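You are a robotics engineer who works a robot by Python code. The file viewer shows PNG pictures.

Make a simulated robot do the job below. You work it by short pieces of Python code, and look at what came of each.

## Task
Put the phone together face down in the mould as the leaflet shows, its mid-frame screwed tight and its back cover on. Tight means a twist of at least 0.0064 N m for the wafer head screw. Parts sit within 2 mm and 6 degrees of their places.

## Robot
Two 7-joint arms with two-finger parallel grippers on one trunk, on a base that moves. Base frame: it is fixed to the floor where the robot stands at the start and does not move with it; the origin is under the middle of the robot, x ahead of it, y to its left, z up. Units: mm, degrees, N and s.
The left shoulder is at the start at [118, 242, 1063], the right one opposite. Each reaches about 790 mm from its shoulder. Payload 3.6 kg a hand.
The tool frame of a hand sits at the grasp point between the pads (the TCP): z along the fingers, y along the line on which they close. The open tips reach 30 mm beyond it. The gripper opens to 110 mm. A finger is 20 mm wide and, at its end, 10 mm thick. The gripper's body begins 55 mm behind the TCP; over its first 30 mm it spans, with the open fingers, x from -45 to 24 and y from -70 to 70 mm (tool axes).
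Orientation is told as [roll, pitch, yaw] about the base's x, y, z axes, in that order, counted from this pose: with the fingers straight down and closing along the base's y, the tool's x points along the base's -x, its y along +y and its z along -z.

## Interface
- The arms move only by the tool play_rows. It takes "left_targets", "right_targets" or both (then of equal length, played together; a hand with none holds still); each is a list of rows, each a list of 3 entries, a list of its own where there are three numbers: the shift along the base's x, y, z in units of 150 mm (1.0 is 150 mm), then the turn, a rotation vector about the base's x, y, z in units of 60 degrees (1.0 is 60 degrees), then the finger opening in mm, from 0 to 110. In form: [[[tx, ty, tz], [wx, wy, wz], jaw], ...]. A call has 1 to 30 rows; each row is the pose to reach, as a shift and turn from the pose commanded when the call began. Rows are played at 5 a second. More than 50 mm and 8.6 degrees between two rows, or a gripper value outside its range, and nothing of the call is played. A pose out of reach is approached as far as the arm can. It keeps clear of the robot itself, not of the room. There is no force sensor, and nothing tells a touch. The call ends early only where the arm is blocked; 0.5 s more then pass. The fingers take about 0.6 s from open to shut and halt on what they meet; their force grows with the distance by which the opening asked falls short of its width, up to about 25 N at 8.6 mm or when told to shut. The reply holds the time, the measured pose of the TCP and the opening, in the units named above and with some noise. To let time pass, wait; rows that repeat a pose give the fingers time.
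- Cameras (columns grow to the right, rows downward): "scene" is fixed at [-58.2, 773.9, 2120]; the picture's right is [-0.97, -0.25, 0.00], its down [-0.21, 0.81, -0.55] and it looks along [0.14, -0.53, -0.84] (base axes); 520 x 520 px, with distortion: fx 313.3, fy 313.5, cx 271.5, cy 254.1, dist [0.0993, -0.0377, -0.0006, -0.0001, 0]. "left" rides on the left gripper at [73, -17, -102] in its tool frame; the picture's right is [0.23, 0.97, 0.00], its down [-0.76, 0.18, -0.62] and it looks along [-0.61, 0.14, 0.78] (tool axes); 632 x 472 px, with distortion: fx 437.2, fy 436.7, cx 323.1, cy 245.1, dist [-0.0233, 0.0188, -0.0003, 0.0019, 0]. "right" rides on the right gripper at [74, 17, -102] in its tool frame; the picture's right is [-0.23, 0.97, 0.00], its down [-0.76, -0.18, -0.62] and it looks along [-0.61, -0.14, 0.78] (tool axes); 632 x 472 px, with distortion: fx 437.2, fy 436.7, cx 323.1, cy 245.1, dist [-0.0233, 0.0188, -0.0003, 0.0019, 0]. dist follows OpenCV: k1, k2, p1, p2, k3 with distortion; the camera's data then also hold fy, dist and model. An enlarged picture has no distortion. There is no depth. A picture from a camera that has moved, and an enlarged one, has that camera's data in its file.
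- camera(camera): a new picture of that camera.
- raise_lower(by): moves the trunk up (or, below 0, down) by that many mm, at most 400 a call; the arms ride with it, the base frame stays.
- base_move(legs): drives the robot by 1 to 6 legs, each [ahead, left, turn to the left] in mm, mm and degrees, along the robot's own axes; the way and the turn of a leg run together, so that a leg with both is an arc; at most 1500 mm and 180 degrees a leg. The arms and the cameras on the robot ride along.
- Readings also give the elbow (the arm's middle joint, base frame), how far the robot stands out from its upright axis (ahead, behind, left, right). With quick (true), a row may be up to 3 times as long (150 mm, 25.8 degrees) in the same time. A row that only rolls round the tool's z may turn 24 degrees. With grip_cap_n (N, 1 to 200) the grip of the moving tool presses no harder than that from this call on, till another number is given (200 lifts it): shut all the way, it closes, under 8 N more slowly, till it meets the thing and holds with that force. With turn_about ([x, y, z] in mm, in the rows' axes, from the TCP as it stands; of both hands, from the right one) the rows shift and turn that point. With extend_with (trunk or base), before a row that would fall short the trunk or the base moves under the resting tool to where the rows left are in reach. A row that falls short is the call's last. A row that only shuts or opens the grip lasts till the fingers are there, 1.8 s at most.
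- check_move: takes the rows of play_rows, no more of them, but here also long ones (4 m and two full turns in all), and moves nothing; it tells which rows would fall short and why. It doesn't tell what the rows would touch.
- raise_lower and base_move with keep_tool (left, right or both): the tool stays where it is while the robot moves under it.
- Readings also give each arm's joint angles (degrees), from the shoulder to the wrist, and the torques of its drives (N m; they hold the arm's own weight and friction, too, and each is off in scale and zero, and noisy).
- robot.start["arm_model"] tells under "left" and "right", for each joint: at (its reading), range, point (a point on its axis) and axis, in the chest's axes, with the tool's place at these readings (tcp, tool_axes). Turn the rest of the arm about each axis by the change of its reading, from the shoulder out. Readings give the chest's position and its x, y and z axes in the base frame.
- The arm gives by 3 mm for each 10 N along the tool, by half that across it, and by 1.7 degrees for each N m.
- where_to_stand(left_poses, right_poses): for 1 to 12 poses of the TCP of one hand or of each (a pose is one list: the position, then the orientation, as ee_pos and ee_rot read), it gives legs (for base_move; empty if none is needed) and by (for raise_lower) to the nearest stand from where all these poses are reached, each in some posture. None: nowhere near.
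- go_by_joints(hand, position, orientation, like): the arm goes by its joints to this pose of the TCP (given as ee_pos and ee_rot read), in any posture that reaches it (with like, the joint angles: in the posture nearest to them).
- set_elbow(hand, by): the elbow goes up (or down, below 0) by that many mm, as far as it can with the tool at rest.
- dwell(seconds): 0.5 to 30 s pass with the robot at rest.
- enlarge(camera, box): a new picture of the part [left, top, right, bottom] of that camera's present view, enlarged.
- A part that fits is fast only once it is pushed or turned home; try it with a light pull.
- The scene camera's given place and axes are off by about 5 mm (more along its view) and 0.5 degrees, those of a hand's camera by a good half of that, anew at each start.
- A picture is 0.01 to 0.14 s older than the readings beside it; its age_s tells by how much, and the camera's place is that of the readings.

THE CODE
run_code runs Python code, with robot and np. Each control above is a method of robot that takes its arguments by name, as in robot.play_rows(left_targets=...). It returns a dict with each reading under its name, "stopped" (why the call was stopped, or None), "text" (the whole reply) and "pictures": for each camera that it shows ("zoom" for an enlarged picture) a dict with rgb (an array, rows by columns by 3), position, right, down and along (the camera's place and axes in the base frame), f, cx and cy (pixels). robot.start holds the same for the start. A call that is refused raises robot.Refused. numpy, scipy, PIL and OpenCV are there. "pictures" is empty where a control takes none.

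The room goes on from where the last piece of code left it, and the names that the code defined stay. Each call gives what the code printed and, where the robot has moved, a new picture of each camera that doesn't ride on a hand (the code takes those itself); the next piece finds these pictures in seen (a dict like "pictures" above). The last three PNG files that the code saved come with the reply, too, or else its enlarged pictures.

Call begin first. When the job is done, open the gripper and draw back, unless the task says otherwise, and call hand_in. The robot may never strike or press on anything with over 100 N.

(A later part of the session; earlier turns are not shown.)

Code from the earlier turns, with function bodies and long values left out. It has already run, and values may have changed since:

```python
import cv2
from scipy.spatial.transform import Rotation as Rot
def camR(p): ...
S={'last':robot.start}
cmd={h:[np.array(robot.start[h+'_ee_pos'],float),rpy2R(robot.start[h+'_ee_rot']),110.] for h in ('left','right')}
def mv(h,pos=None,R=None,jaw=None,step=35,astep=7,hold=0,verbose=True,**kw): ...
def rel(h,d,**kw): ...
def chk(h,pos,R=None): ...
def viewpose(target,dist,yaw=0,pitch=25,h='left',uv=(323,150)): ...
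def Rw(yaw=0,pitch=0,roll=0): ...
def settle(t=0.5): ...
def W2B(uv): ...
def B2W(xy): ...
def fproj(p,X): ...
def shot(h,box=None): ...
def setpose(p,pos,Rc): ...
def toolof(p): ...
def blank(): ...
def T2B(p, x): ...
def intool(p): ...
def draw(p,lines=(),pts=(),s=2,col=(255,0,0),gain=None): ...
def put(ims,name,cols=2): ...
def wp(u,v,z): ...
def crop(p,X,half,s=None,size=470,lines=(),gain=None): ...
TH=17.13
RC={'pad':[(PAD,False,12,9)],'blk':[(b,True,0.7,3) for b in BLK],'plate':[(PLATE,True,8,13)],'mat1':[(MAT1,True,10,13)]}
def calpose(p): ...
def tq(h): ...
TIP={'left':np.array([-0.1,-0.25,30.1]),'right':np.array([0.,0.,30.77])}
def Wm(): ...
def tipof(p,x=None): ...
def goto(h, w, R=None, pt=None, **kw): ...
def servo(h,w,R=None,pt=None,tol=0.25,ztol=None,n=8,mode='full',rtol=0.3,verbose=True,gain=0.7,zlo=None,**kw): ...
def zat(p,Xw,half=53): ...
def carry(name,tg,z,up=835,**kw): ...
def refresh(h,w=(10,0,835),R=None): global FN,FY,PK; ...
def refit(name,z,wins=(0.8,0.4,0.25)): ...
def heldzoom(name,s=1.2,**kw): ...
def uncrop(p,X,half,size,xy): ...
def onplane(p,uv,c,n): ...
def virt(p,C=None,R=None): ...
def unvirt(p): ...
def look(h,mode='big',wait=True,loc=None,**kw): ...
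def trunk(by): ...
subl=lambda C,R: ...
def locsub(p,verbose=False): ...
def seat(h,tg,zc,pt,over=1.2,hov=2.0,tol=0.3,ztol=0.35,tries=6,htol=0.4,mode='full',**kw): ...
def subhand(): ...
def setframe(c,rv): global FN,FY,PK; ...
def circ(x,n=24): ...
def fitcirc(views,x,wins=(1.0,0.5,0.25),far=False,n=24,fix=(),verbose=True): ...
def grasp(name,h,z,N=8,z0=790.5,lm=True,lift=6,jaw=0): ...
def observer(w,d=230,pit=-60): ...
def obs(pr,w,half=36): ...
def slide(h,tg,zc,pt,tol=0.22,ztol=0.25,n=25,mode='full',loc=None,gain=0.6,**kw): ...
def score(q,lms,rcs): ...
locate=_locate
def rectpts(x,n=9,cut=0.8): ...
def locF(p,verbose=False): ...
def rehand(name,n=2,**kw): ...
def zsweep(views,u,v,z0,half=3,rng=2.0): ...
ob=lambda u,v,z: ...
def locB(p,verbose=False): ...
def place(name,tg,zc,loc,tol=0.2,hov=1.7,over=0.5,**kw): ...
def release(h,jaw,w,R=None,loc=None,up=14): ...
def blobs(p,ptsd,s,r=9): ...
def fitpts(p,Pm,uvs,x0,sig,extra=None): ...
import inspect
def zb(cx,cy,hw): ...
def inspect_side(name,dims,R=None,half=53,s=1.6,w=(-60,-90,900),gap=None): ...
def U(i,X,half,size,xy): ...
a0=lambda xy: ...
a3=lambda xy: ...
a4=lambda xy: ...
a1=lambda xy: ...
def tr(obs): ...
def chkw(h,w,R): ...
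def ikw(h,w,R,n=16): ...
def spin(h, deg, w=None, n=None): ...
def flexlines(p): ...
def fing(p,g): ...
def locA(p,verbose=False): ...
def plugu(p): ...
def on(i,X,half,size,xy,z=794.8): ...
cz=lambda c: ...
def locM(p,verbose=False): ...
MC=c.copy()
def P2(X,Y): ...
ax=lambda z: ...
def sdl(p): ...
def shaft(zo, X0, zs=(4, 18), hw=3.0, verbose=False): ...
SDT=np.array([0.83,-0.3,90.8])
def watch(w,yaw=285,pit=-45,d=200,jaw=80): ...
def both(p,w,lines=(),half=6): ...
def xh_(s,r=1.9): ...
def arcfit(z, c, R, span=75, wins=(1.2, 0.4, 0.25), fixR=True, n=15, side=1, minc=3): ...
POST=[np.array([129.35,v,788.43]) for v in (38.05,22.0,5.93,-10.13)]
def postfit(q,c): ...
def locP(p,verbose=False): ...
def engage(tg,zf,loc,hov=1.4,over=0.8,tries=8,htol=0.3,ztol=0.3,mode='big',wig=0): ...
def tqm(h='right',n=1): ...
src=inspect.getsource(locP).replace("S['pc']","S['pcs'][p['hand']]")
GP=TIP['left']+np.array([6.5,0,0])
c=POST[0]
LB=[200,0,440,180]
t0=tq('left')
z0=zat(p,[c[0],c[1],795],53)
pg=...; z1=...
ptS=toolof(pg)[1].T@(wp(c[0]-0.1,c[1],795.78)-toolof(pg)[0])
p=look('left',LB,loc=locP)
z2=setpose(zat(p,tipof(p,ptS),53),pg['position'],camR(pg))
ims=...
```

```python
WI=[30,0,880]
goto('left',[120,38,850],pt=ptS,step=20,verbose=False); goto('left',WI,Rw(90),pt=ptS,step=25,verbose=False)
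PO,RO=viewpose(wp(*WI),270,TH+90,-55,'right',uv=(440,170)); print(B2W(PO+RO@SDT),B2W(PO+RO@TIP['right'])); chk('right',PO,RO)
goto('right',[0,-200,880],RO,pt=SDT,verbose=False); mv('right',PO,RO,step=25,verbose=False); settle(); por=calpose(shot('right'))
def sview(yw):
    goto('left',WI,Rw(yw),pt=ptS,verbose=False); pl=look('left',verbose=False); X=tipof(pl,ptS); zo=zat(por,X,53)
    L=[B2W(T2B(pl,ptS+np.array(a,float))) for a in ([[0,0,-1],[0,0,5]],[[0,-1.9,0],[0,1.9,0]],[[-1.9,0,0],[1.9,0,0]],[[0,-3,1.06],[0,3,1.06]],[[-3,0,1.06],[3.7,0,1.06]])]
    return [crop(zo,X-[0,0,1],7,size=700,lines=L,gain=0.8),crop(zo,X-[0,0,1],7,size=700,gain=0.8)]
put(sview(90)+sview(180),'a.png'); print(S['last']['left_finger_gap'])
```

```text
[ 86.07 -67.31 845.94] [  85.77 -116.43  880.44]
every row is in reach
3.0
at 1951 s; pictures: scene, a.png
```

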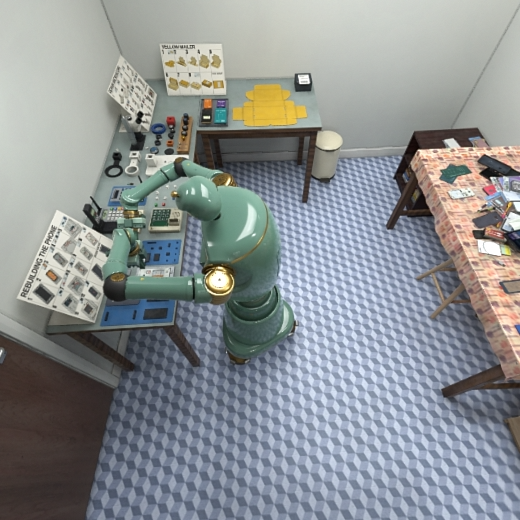

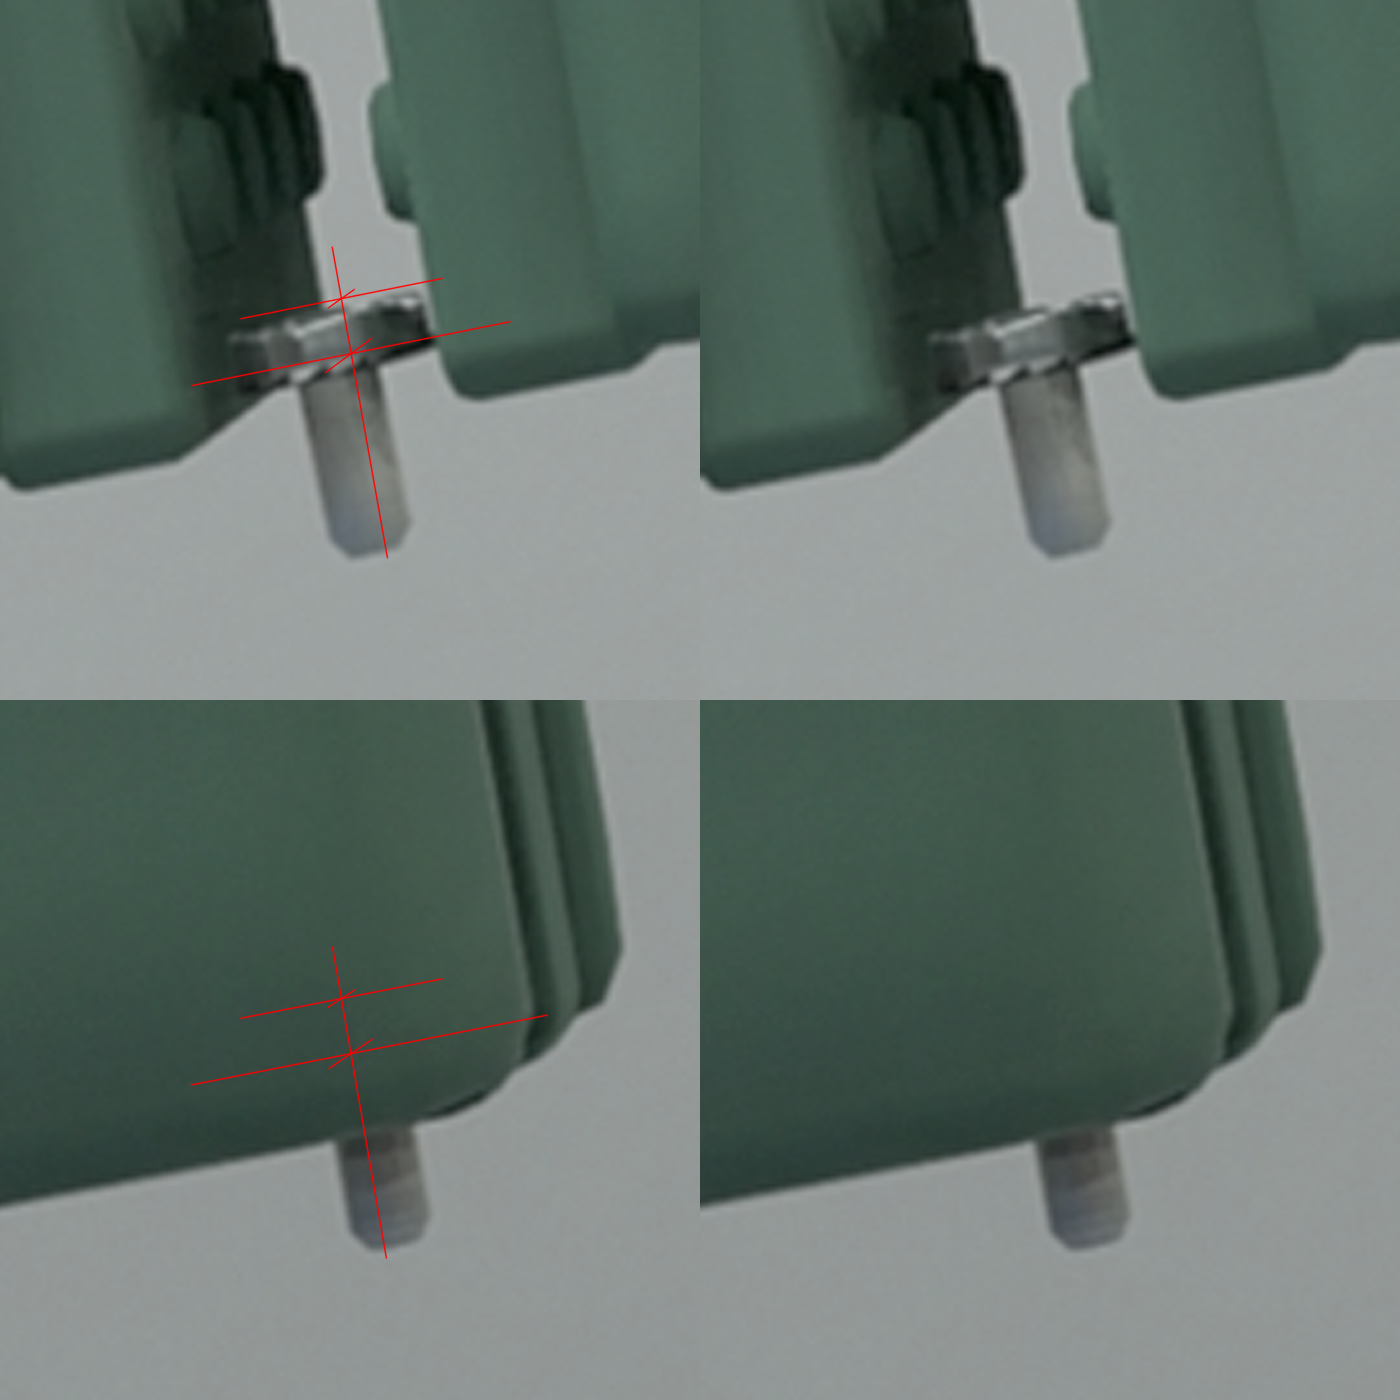

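```python
ptE=ptS+np.array([0,-0.13,3.8])
def locH(p,verbose=False):
    q=locate(p,['mid','mould','batt','cover'],['mid','blk','plate','mat1','batt'],verbose=verbose,sp=2.0)
    if not q['ok']: return q
    q2=locate(p,['mid'],['mid','holes'],prior=q,centre=np.r_[MC[:2],803.8],sp=np.array([.4,.4,max(0.08,q['sd'][2])]),sr=np.array([.04,.04,.2]),wins=(0.7,0.4,0.3),verbose=verbose,minn=5)
    return q2 if q2['ok'] else q
print([np.round(r[0],2) for r in RC['mid']])
zt=RC['mid'][0][0][2]; HOLE=[np.array([MC[0]+su*65.09,MC[1]+sv*29.04,zt]) for su,sv in [(1,1),(1,-1),(-1,1),(-1,-1)]]
Ry=Rot.from_euler('z',RC['mid'][0][0][5],degrees=True).as_matrix(); HOLE=[np.r_[MC[:2],0]+Ry@(h_-np.r_[MC[:2],0]) for h_ in HOLE]; print(HOLE)
RC['holes']=[(np.r_[h_,2.37,-1,0],False,0,4) for h_ in HOLE]
goto('right',[0,-220,880],pt=SDT,verbose=False)
h0=HOLE[0]
goto('left',[h0[0],h0[1],840],Rw(90),pt=ptE,step=25,verbose=False); goto('left',[h0[0],h0[1],812],pt=ptE,step=12,verbose=False)
p=servo('left',[h0[0],h0[1],806],Rw(90),pt=ptE,tol=0.6,ztol=0.7,loc=locH)
p=look('left',loc=lambda p:locH(p,True)); print(tipof(p,ptE))
def scr(p): return [B2W(T2B(p,ptS+np.array(a,float))) for a in ([[0,-1.9,0],[0,1.9,0]],[[-1.9,0,0],[1.9,0,0]])]+[circ(np.r_[tipof(p,ptE),0.5])]
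z=zat(p,h0,53); put([crop(z,h0,7,size=700,lines=scr(p)+[circ(np.r_[h0,2.37])],gain=0.8),crop(z,h0,7,size=700,gain=0.8)],'a.png')
```

```text
[array([  0.05,  -0.03, 803.86, 144.2 ,  70.14,  -0.04]), array([-18.97,  -0.01, 803.88,  54.98,  52.86,  -0.03]), array([ 27.08, -18.04, 803.79,  19.91,  16.9 ,  -0.04]), array([ 44.11,  -0.08, 803.8 ,   5.18,  -1.  ,  -0.04])]
[array([ 65.16,  28.97, 803.86]), array([ 65.11, -29.11, 803.86]), array([-65.02,  29.06, 803.86]), array([-65.07, -29.02, 803.86])]
servo left it 6 at [ 65.34  29.24 805.46] err [ 0.18  0.27 -0.54] rot err [ 0.24 -0.11  0.06] sd [0.04 0.04 0.07] OK
  loc lm 3 edge 69 med 0.024 corr [-0.85  0.37 -0.15  0.03  0.01  0.01] sd [0.14 0.12 0.11 0.05 0.05 0.03]
  loc lm 0 edge 57 med 0.023 corr [-0.01  0.01 -0.04 -0.    0.01 -0.01] sd [0.04 0.05 0.08 0.04 0.04 0.05]
[ 65.42  29.19 805.5 ]
at 1964 s; pictures: scene, a.png
```

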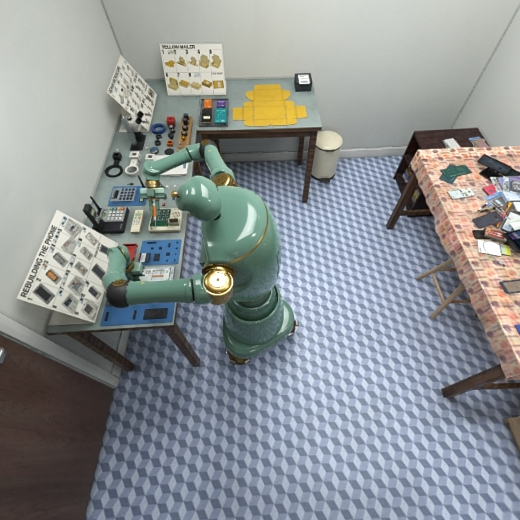

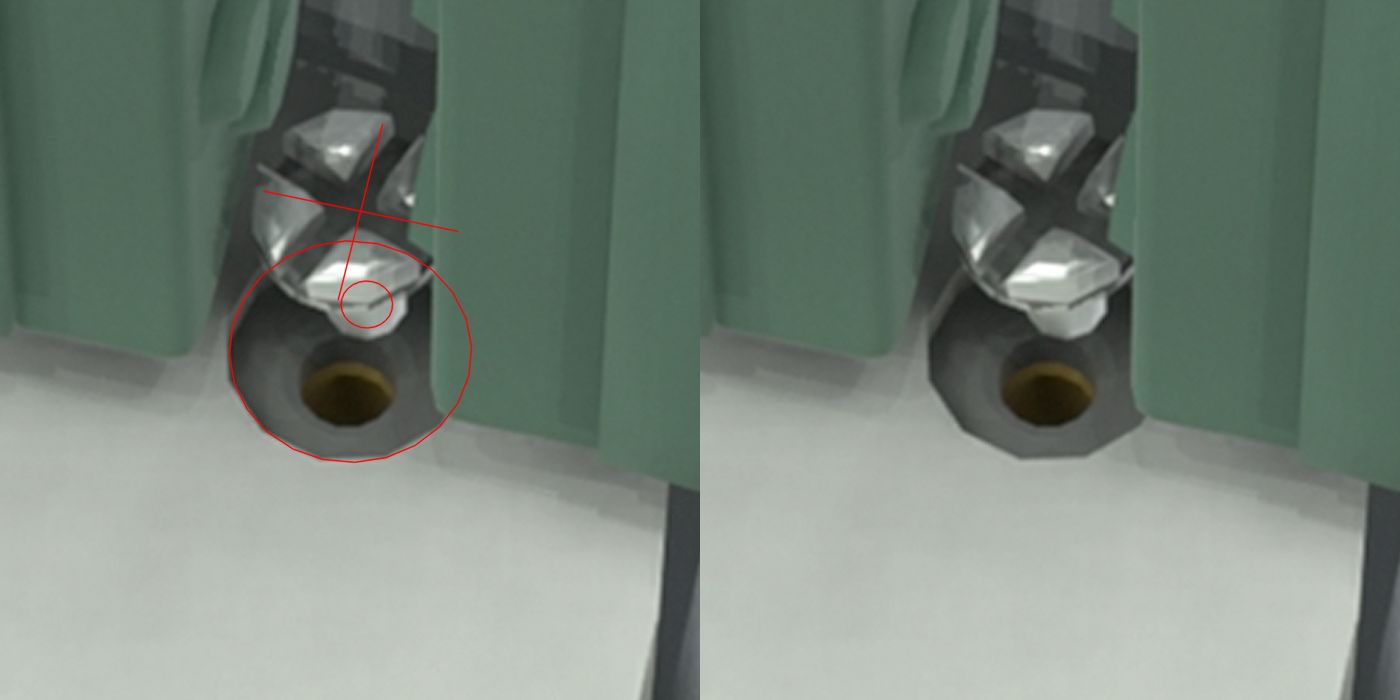

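```python
def insert(h0,ptE,tries=4):
    zc=h0[2]-(ptE[2]-TIP['left'][2])
    for k in range(tries):
        p=servo('left',[h0[0],h0[1],803.5],None,pt=ptE,tol=0.33,ztol=0.55,n=10,loc=locH,gain=0.55,verbose=False); t=tipof(p,ptE); t0=tq('left')
        if np.hypot(*(t-h0)[:2])>0.55: continue
        rel('left',Wm()@np.r_[(h0-t)[:2]*0.5,zc-0.3-t[2]],verbose=False); p=look('left','full',loc=locH); e=tipof(p,ptE)-np.r_[h0[:2],zc]
        print(' try',k,'hover',t-h0,'down',e,(tq('left')-t0)[:3],S['last']['left_finger_gap'])
        p['done']=e[2]<0.8 and np.hypot(*e[:2])<0.6
        if p['done']: return p
        rel('left',[0,0,2.5],verbose=False)
    p['done']=False; return p
p=insert(h0,ptE)
z=zat(p,h0,53); put([crop(z,h0,7,size=700,lines=scr(p)+[circ(np.r_[h0,2.37])],gain=0.8),crop(z,h0,7,size=700,gain=0.8)],'a.png')
```

```text
try 0 hover [ 0.49 -0.01 -1.02] down [ 0.12 -0.12 -0.29] [-0.64 -0.03 -0.38] 2.9
at 1975 s; pictures: scene, a.png
```

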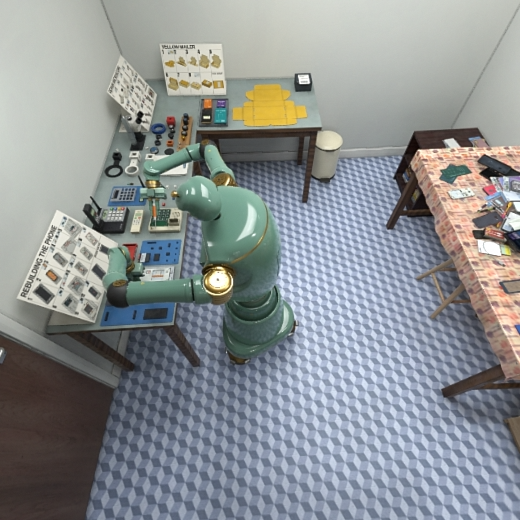

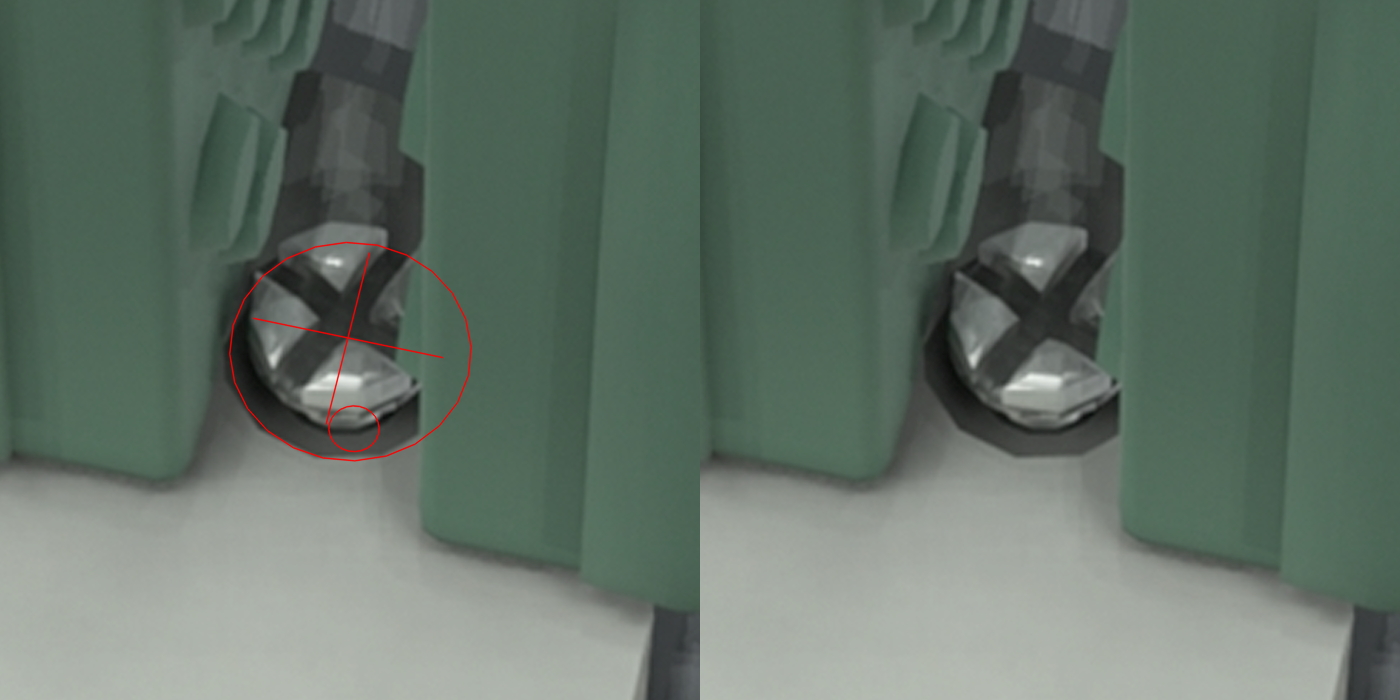

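```python
mv('left',jaw=8,verbose=False,grip_cap_n=200); settle(0.8); rel('left',[0,0,8],step=8,verbose=False); mv('left',jaw=40,verbose=False)
p=look('left',loc=locH); zA=zat(p,h0,53)
goto('left',[h0[0]-5,h0[1]+12,822],Rw(90,-35),verbose=False); p2_=look('left',loc=locH); zB=zat(p2_,h0,53)
put([crop(zA,h0,5,size=700,lines=[circ(np.r_[h0,2.37])],gain=0.8),crop(zB,h0,5,size=700,lines=[circ(np.r_[h0,2.37])],gain=0.8)],'a.png')
```

```text
at 1980 s; pictures: scene, a.png
```

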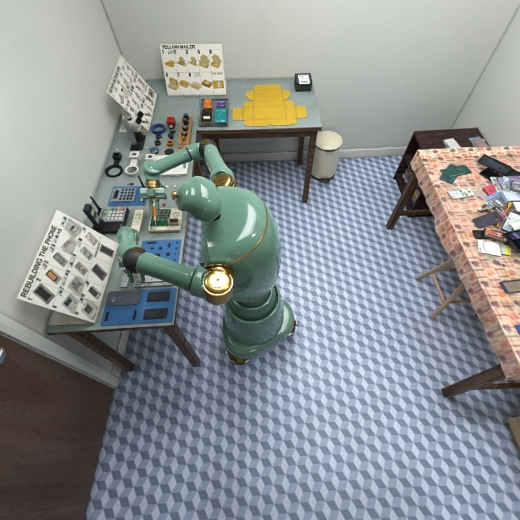

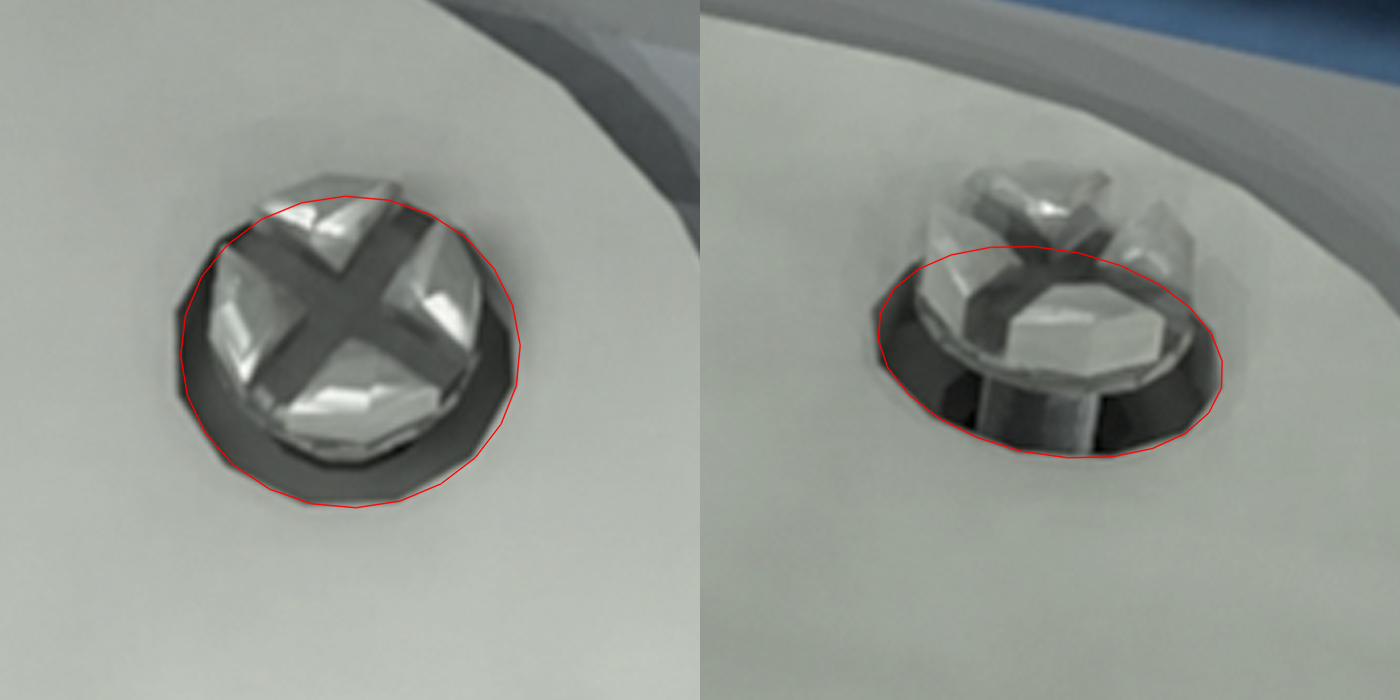

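```python
def pickscrew(i,loc=locP,yaw=90):
    c=POST[i]; t=B2W(cmd['left'][0]+cmd['left'][1]@GP)
    goto('left',[t[0],t[1],845],pt=GP,step=20,verbose=False); goto('left',[c[0],c[1],845],Rw(yaw),pt=GP,jaw=8,verbose=False,grip_cap_n=200); goto('left',[c[0],c[1],808],pt=GP,step=15,verbose=False)
    p=servo('left',[c[0],c[1],799.5],Rw(yaw),pt=GP,tol=0.7,ztol=0.9,loc=loc,mode=LB)
    p=servo('left',[c[0],c[1],794.95],Rw(yaw),pt=GP,tol=(0.3,0.8),ztol=0.3,loc=loc,mode=LB,n=25,gain=0.55); t0=tq('left')
    if not p['done']: return None
    r=mv('left',jaw=0,verbose=False,grip_cap_n=7); r=settle(1.0); print('gap',r['left_finger_gap'],(tq('left')-t0)[:3])
    pg=look('left',LB,loc=loc); print(tipof(pg,GP)); X=[c[0],c[1],795]; L=xh_(np.r_[c[:2],795.78])
    ims=[crop(zat(pg,X,53),X,6,size=500,lines=L,gain=0.8)]
    ptS=toolof(pg)[1].T@(wp(c[0],c[1],795.78)-toolof(pg)[0]); print(ptS-TIP['left'])
    if not 2.7<r['left_finger_gap']<3.9: put(ims,'a.png',cols=1); return None
    rel('left',[0,0,15],step=40,verbose=False); p=look('left',LB,loc=loc); print('gap',S['last']['left_finger_gap'])
    z2=setpose(zat(p,tipof(p,ptS),53),pg['position'],camR(pg))
    ims+=[crop(z2,X,6,size=500,lines=L+[circ(np.r_[c[:2],791.98,0.5])],gain=0.8),crop(z2,X,6,size=500,gain=0.8)]; put(ims,'a.png',cols=3); S['z2']=z2; S['pg']=pg
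    return ptS
ptS=pickscrew(1)
```

```text
servo left it 3 at [129.73  21.52 799.03] err [ 0.38 -0.48 -0.47] rot err [-0.06 -0.14  0.01] sd [3. 0. 0.] OK
servo left it 6 at [129.2   22.1  795.17] err [-0.15  0.1   0.22] rot err [-0.09 -0.11 -0.02] sd [3. 0. 0.] OK
gap 3.2 [ 0.05 -0.12  0.05]
[129.1   22.02 795.93]
[ 6.52 -0.25  0.15]
gap 0.0
at 1997 s; pictures: scene, a.png
```

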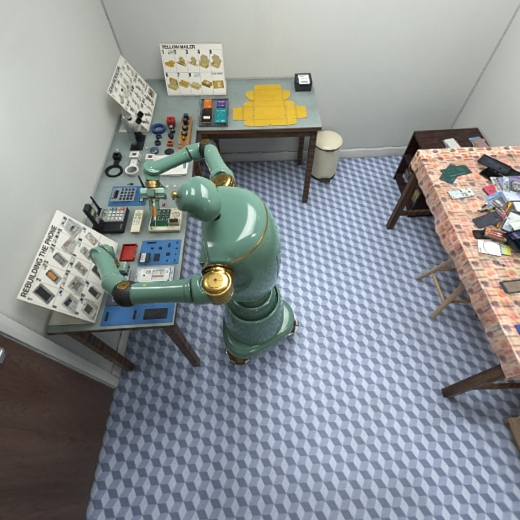

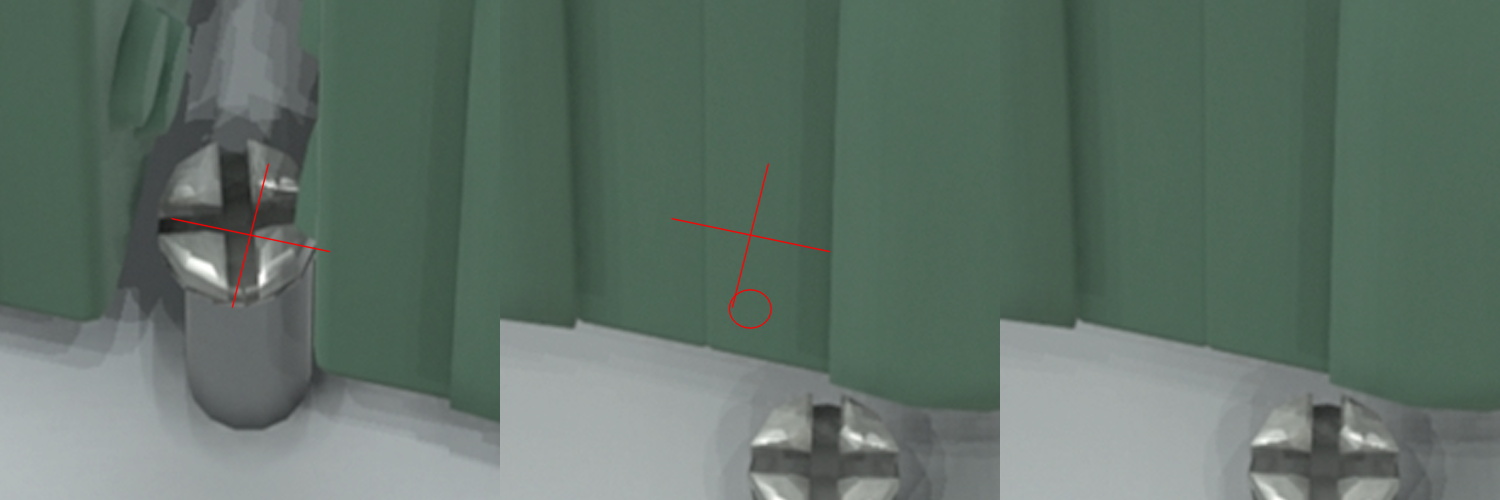

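```python
mv('left',jaw=20,verbose=False,grip_cap_n=200); p=look('left',LB,loc=locP); c=POST[1]; X=[c[0],c[1],795]
put([crop(zat(p,X,53),X,6,size=600,lines=xh_(np.r_[c[:2],795.78]),gain=0.8),cv2.resize(draw(p,s=1),(803,600))],'a.png',cols=2)
```

```text
at 1998 s; pictures: scene, a.png
```

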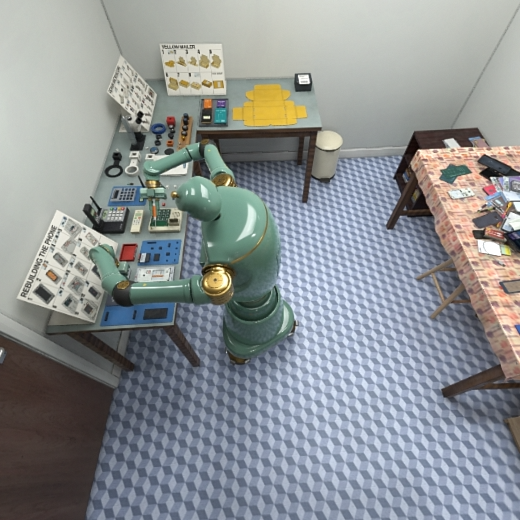

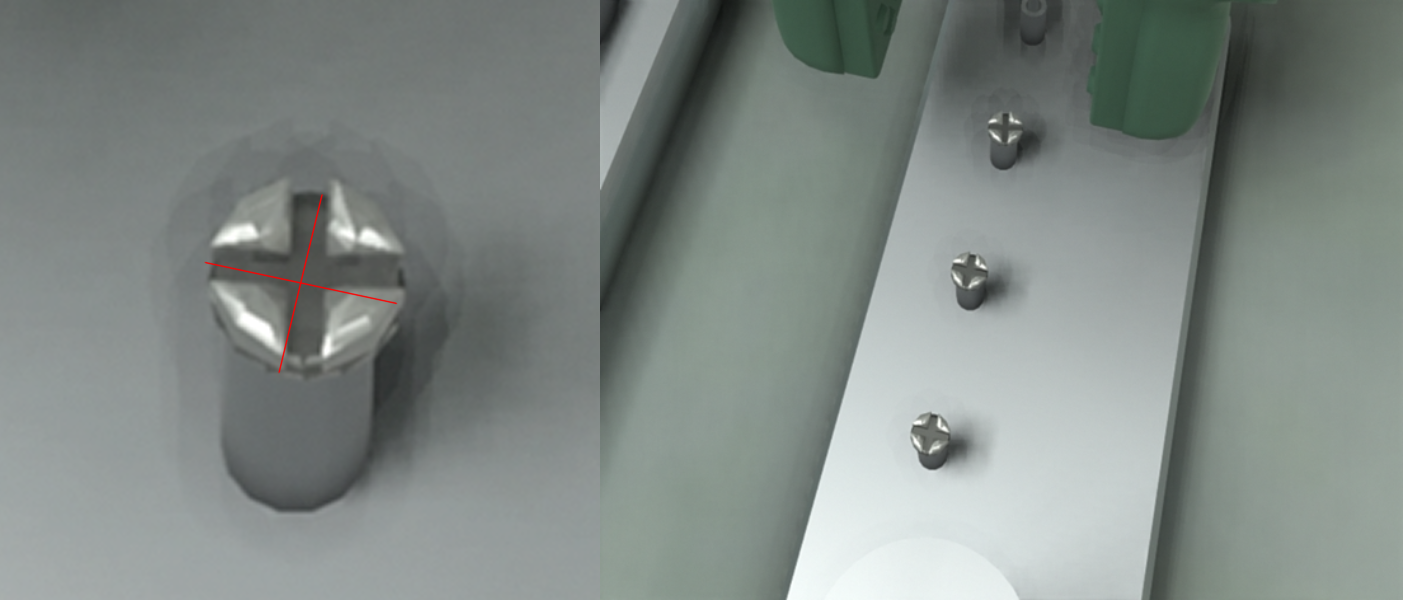

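```python
def pickscrew(i,loc=locP,yaw=90):
    c=POST[i]; t=B2W(cmd['left'][0]+cmd['left'][1]@GP); X=[c[0],c[1],795]; L=xh_(np.r_[c[:2],795.78])
    if np.hypot(*(t-c)[:2])>5:
        goto('left',[t[0],t[1],845],pt=GP,step=20,verbose=False); goto('left',[c[0],c[1],845],Rw(yaw),pt=GP,jaw=8,verbose=False,grip_cap_n=200)
    goto('left',[c[0],c[1],808],pt=GP,step=15,jaw=8,verbose=False)
    p=servo('left',[c[0],c[1],799.5],Rw(yaw),pt=GP,tol=0.7,ztol=0.9,loc=loc,mode=LB)
    for k in range(4):
        p=servo('left',[c[0],c[1],794.55],Rw(yaw),pt=GP,tol=(0.3,0.9),ztol=0.35,loc=loc,mode=LB,n=25,gain=0.55); t0=tq('left')
        if not p['done']: continue
        r=mv('left',jaw=0,verbose=False,grip_cap_n=7); r=settle(1.0); g=r['left_finger_gap']
        pg=look('left',LB,loc=loc); t=tipof(pg,GP); print('gap',g,(tq('left')-t0)[:3],t)
        ims=[crop(zat(pg,X,53),X,6,size=500,lines=L,gain=0.8)]
        if 2.7<g<3.9 and 793.5<t[2]<795.0 and abs(t[0]-c[0])<0.45: break
        mv('left',jaw=8,verbose=False,grip_cap_n=200); settle()
    else: put(ims,'a.png',cols=1); return None
    ptS=toolof(pg)[1].T@(wp(c[0],c[1],795.78)-toolof(pg)[0]); print(ptS-TIP['left'])
    rel('left',[0,0,15],step=40,verbose=False); p=look('left',LB,loc=loc); print('gap',S['last']['left_finger_gap'])
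    z2=setpose(zat(p,tipof(p,ptS),53),pg['position'],camR(pg))
    ims+=[crop(z2,X,6,size=500,lines=L+[circ(np.r_[c[:2],791.98,0.5])],gain=0.8),crop(z2,X,6,size=500,gain=0.8)]; put(ims,'a.png',cols=3); S['z2']=z2; S['pg']=pg
    return ptS
ptS=pickscrew(1)
```

```text
servo left it 2 at [129.65  21.58 799.73] err [ 0.3  -0.42  0.23] rot err [0.02 0.17 0.03] sd [3. 0. 0.] OK
servo left it 2 at [129.09  22.14 794.26] err [-0.26  0.14 -0.29] rot err [0.02 0.2  0.08] sd [3. 0. 0.] OK
gap 3.5 [ 0.07  0.36 -0.13] [129.52  21.96 794.69]
[ 6.46  0.17 -1.09]
gap 3.5
at 2007 s; pictures: scene, a.png
```

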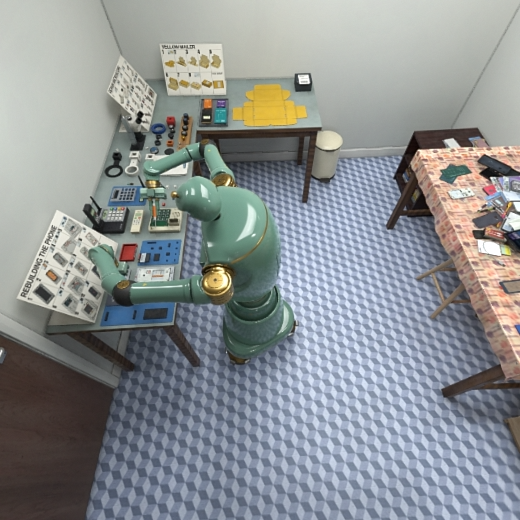

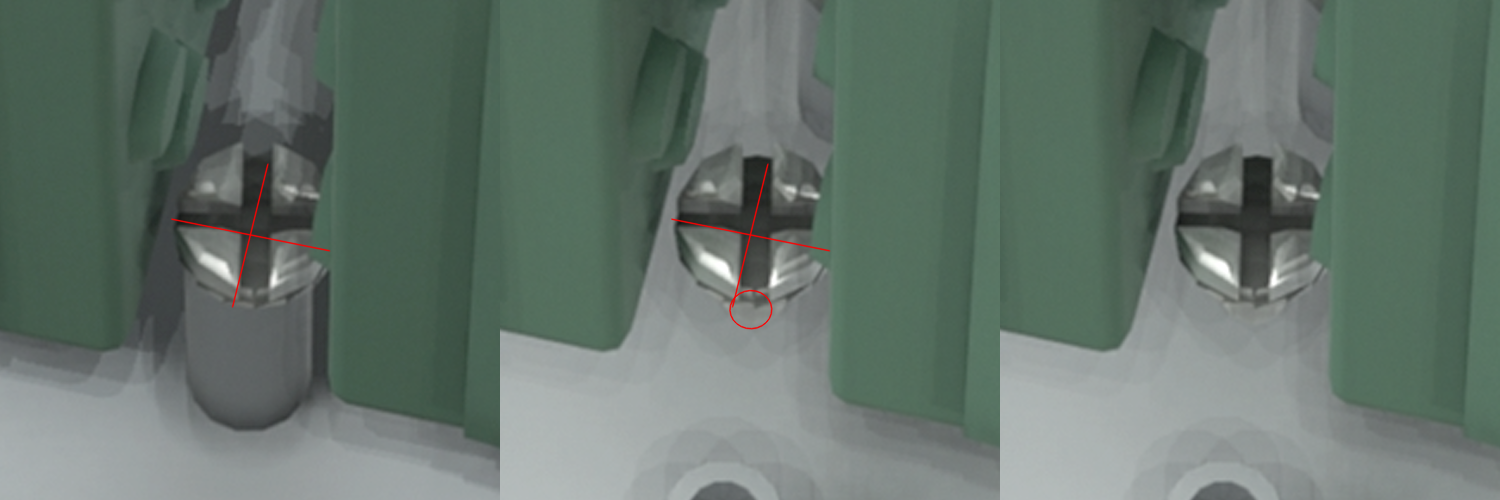

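```python
def putscrew(h0,yaw=90):
    t=B2W(cmd['left'][0]+cmd['left'][1]@ptE)
    goto('left',[t[0],t[1],845],pt=ptE,step=20,verbose=False); goto('left',[h0[0],h0[1],845],Rw(yaw),pt=ptE,step=25,verbose=False); goto('left',[h0[0],h0[1],811],pt=ptE,step=12,verbose=False)
    p=servo('left',[h0[0],h0[1],806],Rw(yaw),pt=ptE,tol=0.8,ztol=0.9,loc=locH); g=S['last']['left_finger_gap']
    z=zat(p,h0,53); ims=[crop(z,h0,6,size=500,lines=scr(p)+[circ(np.r_[h0,2.37])],gain=0.8)]
    if g<2.5: print('gap',g); put(ims,'a.png',cols=1); return
    p=insert(h0,ptE); z=zat(p,h0,53); ims.append(crop(z,h0,6,size=500,lines=scr(p)+[circ(np.r_[h0,2.37])],gain=0.8))
    if p['done']:
        mv('left',jaw=8,verbose=False,grip_cap_n=200); settle(0.8); rel('left',[0,0,8],step=8,verbose=False); mv('left',jaw=30,verbose=False)
        p=look('left',loc=locH); ims.append(crop(zat(p,h0,53),h0,6,size=500,lines=[circ(np.r_[h0,2.37])],gain=0.8))
    put(ims,'a.png',cols=3)
ptS=ptS+[-0.28,-0.1,0]; ptE=ptS+[0,0,3.8]
putscrew(HOLE[1])
```

```text
servo left it 1 at [ 64.68 -29.44 806.49] err [-0.43 -0.33  0.49] rot err [ 0.01 -0.27 -0.04] sd [0.05 0.05 0.07] OK
 try 0 hover [-0.08  0.11 -0.52] down [-0.47  0.32 -0.37] [-0.62  0.13  0.03] 3.5
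at 2017 s; pictures: scene, a.png
```

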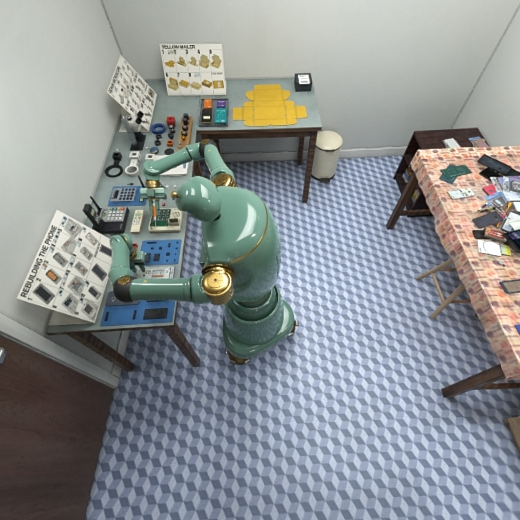

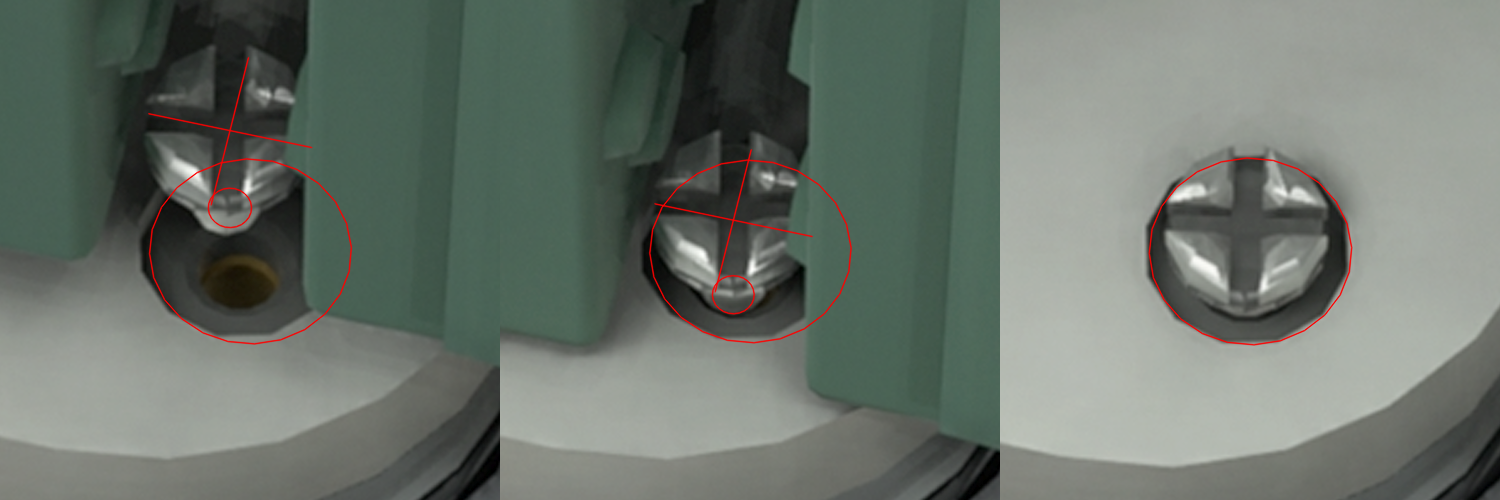

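```python
import inspect
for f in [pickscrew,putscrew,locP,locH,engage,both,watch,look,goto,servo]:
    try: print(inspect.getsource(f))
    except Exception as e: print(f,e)
print(POST,HOLE,SDT)
blank()
```

```text
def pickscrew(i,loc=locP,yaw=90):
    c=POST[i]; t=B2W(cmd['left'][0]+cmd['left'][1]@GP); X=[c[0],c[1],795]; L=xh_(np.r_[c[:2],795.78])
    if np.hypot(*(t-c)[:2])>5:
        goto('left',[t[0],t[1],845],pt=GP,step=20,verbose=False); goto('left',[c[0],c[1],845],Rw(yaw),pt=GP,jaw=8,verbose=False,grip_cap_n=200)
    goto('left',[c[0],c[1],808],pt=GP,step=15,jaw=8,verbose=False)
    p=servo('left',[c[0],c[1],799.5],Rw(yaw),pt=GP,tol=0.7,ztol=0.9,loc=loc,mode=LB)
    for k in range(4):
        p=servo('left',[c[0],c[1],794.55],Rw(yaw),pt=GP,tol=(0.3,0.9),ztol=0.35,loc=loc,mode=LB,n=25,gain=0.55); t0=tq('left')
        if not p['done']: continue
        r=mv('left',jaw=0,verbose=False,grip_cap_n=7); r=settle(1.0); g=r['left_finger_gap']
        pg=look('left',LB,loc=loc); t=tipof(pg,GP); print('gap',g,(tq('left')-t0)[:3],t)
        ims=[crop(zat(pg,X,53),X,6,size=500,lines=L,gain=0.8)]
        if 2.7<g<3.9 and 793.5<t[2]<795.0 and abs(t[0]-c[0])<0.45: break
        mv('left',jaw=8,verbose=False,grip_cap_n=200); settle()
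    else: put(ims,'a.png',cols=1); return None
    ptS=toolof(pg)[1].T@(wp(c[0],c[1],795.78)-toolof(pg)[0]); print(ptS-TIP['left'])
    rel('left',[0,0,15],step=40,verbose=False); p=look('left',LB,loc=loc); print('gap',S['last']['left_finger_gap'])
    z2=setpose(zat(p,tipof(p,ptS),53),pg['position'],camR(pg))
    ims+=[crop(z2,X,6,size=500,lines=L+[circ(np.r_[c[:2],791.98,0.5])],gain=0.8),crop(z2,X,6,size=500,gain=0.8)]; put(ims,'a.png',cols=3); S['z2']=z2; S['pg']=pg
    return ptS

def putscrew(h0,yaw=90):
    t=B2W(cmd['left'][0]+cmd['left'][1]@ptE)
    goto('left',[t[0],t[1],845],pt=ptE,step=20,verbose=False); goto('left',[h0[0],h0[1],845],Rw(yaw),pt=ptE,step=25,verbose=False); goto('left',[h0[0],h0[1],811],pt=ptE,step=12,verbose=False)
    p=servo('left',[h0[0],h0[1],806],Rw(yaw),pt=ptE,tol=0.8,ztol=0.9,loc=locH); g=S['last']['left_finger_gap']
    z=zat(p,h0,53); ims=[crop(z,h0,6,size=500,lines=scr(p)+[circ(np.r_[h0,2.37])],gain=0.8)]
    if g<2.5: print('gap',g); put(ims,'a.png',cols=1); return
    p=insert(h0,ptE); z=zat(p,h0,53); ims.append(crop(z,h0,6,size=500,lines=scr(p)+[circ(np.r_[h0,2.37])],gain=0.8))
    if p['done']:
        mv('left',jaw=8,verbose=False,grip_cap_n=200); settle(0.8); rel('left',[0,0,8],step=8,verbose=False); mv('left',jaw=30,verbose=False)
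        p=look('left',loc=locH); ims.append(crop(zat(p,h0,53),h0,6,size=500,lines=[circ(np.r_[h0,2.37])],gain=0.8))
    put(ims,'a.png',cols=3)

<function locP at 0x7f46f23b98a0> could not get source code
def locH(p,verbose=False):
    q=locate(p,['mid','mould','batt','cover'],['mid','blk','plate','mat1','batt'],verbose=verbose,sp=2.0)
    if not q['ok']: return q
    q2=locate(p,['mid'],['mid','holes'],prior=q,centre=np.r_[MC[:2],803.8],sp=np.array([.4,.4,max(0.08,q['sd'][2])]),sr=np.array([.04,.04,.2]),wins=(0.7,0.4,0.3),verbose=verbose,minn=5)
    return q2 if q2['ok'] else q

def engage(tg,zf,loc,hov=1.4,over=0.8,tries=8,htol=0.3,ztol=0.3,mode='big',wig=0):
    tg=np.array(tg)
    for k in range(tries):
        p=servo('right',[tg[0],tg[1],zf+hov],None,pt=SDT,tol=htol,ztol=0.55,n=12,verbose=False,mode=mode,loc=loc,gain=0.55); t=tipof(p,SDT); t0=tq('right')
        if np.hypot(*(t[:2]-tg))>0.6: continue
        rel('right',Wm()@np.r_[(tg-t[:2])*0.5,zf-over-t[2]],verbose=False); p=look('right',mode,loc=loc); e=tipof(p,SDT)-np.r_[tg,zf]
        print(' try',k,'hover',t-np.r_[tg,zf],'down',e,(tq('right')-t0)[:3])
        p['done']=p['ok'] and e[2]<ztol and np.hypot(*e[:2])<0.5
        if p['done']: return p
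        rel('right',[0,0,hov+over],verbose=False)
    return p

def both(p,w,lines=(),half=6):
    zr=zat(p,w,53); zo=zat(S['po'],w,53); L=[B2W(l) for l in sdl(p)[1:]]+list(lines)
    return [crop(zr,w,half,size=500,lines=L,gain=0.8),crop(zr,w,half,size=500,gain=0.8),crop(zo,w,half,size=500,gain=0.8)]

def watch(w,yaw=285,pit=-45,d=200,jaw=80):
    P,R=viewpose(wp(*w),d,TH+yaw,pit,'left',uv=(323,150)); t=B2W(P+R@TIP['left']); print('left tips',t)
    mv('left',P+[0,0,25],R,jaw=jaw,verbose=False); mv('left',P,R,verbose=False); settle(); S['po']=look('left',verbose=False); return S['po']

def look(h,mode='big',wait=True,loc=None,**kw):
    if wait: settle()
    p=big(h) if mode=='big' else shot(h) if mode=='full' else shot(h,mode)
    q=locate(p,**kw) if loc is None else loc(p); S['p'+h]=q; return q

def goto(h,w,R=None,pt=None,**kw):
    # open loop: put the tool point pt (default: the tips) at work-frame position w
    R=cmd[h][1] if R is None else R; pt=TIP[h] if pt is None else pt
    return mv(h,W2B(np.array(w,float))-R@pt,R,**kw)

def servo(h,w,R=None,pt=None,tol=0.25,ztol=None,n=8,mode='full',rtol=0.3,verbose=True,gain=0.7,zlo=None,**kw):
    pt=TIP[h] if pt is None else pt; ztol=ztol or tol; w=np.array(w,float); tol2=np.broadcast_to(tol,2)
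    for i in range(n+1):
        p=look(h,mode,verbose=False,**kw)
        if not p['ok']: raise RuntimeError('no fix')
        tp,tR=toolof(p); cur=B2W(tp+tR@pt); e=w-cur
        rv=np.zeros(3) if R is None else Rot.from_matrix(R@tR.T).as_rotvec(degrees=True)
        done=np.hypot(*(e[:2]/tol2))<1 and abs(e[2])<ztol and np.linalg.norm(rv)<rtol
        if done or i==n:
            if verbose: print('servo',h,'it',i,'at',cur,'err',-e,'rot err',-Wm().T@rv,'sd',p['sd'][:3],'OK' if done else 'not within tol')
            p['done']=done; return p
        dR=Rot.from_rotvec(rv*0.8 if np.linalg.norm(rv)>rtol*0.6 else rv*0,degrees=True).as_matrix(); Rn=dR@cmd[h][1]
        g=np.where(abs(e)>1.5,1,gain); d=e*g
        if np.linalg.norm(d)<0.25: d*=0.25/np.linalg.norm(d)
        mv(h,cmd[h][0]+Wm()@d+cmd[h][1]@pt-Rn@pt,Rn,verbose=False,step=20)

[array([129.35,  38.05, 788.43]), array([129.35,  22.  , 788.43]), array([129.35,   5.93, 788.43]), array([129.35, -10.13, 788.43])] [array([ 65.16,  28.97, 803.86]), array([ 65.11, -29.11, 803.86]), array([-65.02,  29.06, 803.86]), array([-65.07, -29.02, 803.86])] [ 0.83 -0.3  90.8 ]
at 2017 s; pictures: z.png
```

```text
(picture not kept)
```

```python
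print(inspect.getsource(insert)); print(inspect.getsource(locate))
ptS=pickscrew(2)
```

```text
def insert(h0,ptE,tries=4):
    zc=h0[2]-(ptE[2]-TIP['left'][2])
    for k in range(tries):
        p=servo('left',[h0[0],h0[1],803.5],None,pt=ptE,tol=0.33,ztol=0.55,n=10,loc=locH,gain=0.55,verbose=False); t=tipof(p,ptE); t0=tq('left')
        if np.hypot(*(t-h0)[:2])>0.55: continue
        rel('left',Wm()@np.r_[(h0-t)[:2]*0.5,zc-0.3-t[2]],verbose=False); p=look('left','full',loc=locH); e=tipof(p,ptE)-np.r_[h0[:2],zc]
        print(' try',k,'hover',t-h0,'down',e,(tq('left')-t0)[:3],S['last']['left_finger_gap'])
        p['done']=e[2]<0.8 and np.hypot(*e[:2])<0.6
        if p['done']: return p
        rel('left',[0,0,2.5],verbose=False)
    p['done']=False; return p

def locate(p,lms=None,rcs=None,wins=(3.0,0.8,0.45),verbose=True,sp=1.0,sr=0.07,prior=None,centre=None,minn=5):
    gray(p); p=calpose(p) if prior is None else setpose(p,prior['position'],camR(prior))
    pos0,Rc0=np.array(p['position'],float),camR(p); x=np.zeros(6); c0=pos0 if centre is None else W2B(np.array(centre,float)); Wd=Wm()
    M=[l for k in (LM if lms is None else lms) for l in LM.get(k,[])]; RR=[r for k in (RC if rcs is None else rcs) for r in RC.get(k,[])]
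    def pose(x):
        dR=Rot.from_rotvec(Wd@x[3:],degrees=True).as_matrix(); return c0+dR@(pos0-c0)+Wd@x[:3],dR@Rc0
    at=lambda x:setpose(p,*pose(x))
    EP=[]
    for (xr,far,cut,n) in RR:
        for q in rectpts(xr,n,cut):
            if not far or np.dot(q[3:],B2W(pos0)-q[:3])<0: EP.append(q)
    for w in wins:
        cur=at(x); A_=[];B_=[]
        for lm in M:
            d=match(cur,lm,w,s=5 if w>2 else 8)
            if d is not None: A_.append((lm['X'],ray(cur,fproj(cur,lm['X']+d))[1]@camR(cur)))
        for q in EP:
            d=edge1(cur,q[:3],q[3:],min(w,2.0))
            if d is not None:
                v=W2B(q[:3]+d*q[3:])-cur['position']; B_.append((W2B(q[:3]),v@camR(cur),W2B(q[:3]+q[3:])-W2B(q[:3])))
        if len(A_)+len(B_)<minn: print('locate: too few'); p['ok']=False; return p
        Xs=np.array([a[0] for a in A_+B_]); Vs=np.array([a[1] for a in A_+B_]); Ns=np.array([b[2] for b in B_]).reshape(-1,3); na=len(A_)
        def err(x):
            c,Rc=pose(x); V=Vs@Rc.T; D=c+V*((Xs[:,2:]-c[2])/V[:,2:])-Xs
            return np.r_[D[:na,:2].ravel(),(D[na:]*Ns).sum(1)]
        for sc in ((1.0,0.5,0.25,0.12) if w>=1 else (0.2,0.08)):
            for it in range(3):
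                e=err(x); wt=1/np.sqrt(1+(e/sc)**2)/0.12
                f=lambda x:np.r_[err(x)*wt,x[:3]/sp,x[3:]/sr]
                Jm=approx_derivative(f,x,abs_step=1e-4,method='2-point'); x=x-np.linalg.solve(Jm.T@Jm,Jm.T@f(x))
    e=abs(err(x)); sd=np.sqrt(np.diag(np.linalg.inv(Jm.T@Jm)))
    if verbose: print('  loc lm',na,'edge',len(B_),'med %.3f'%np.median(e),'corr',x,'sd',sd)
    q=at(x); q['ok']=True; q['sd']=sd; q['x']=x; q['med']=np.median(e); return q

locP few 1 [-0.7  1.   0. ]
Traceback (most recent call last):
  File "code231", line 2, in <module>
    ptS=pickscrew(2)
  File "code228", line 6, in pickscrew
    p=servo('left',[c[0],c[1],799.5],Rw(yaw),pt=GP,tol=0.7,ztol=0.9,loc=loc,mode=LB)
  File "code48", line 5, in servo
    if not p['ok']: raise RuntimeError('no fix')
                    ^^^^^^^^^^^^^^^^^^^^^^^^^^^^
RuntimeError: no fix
at 2021 s; pictures: scene, 5672_zoom.png, 5675_zoom.png
```

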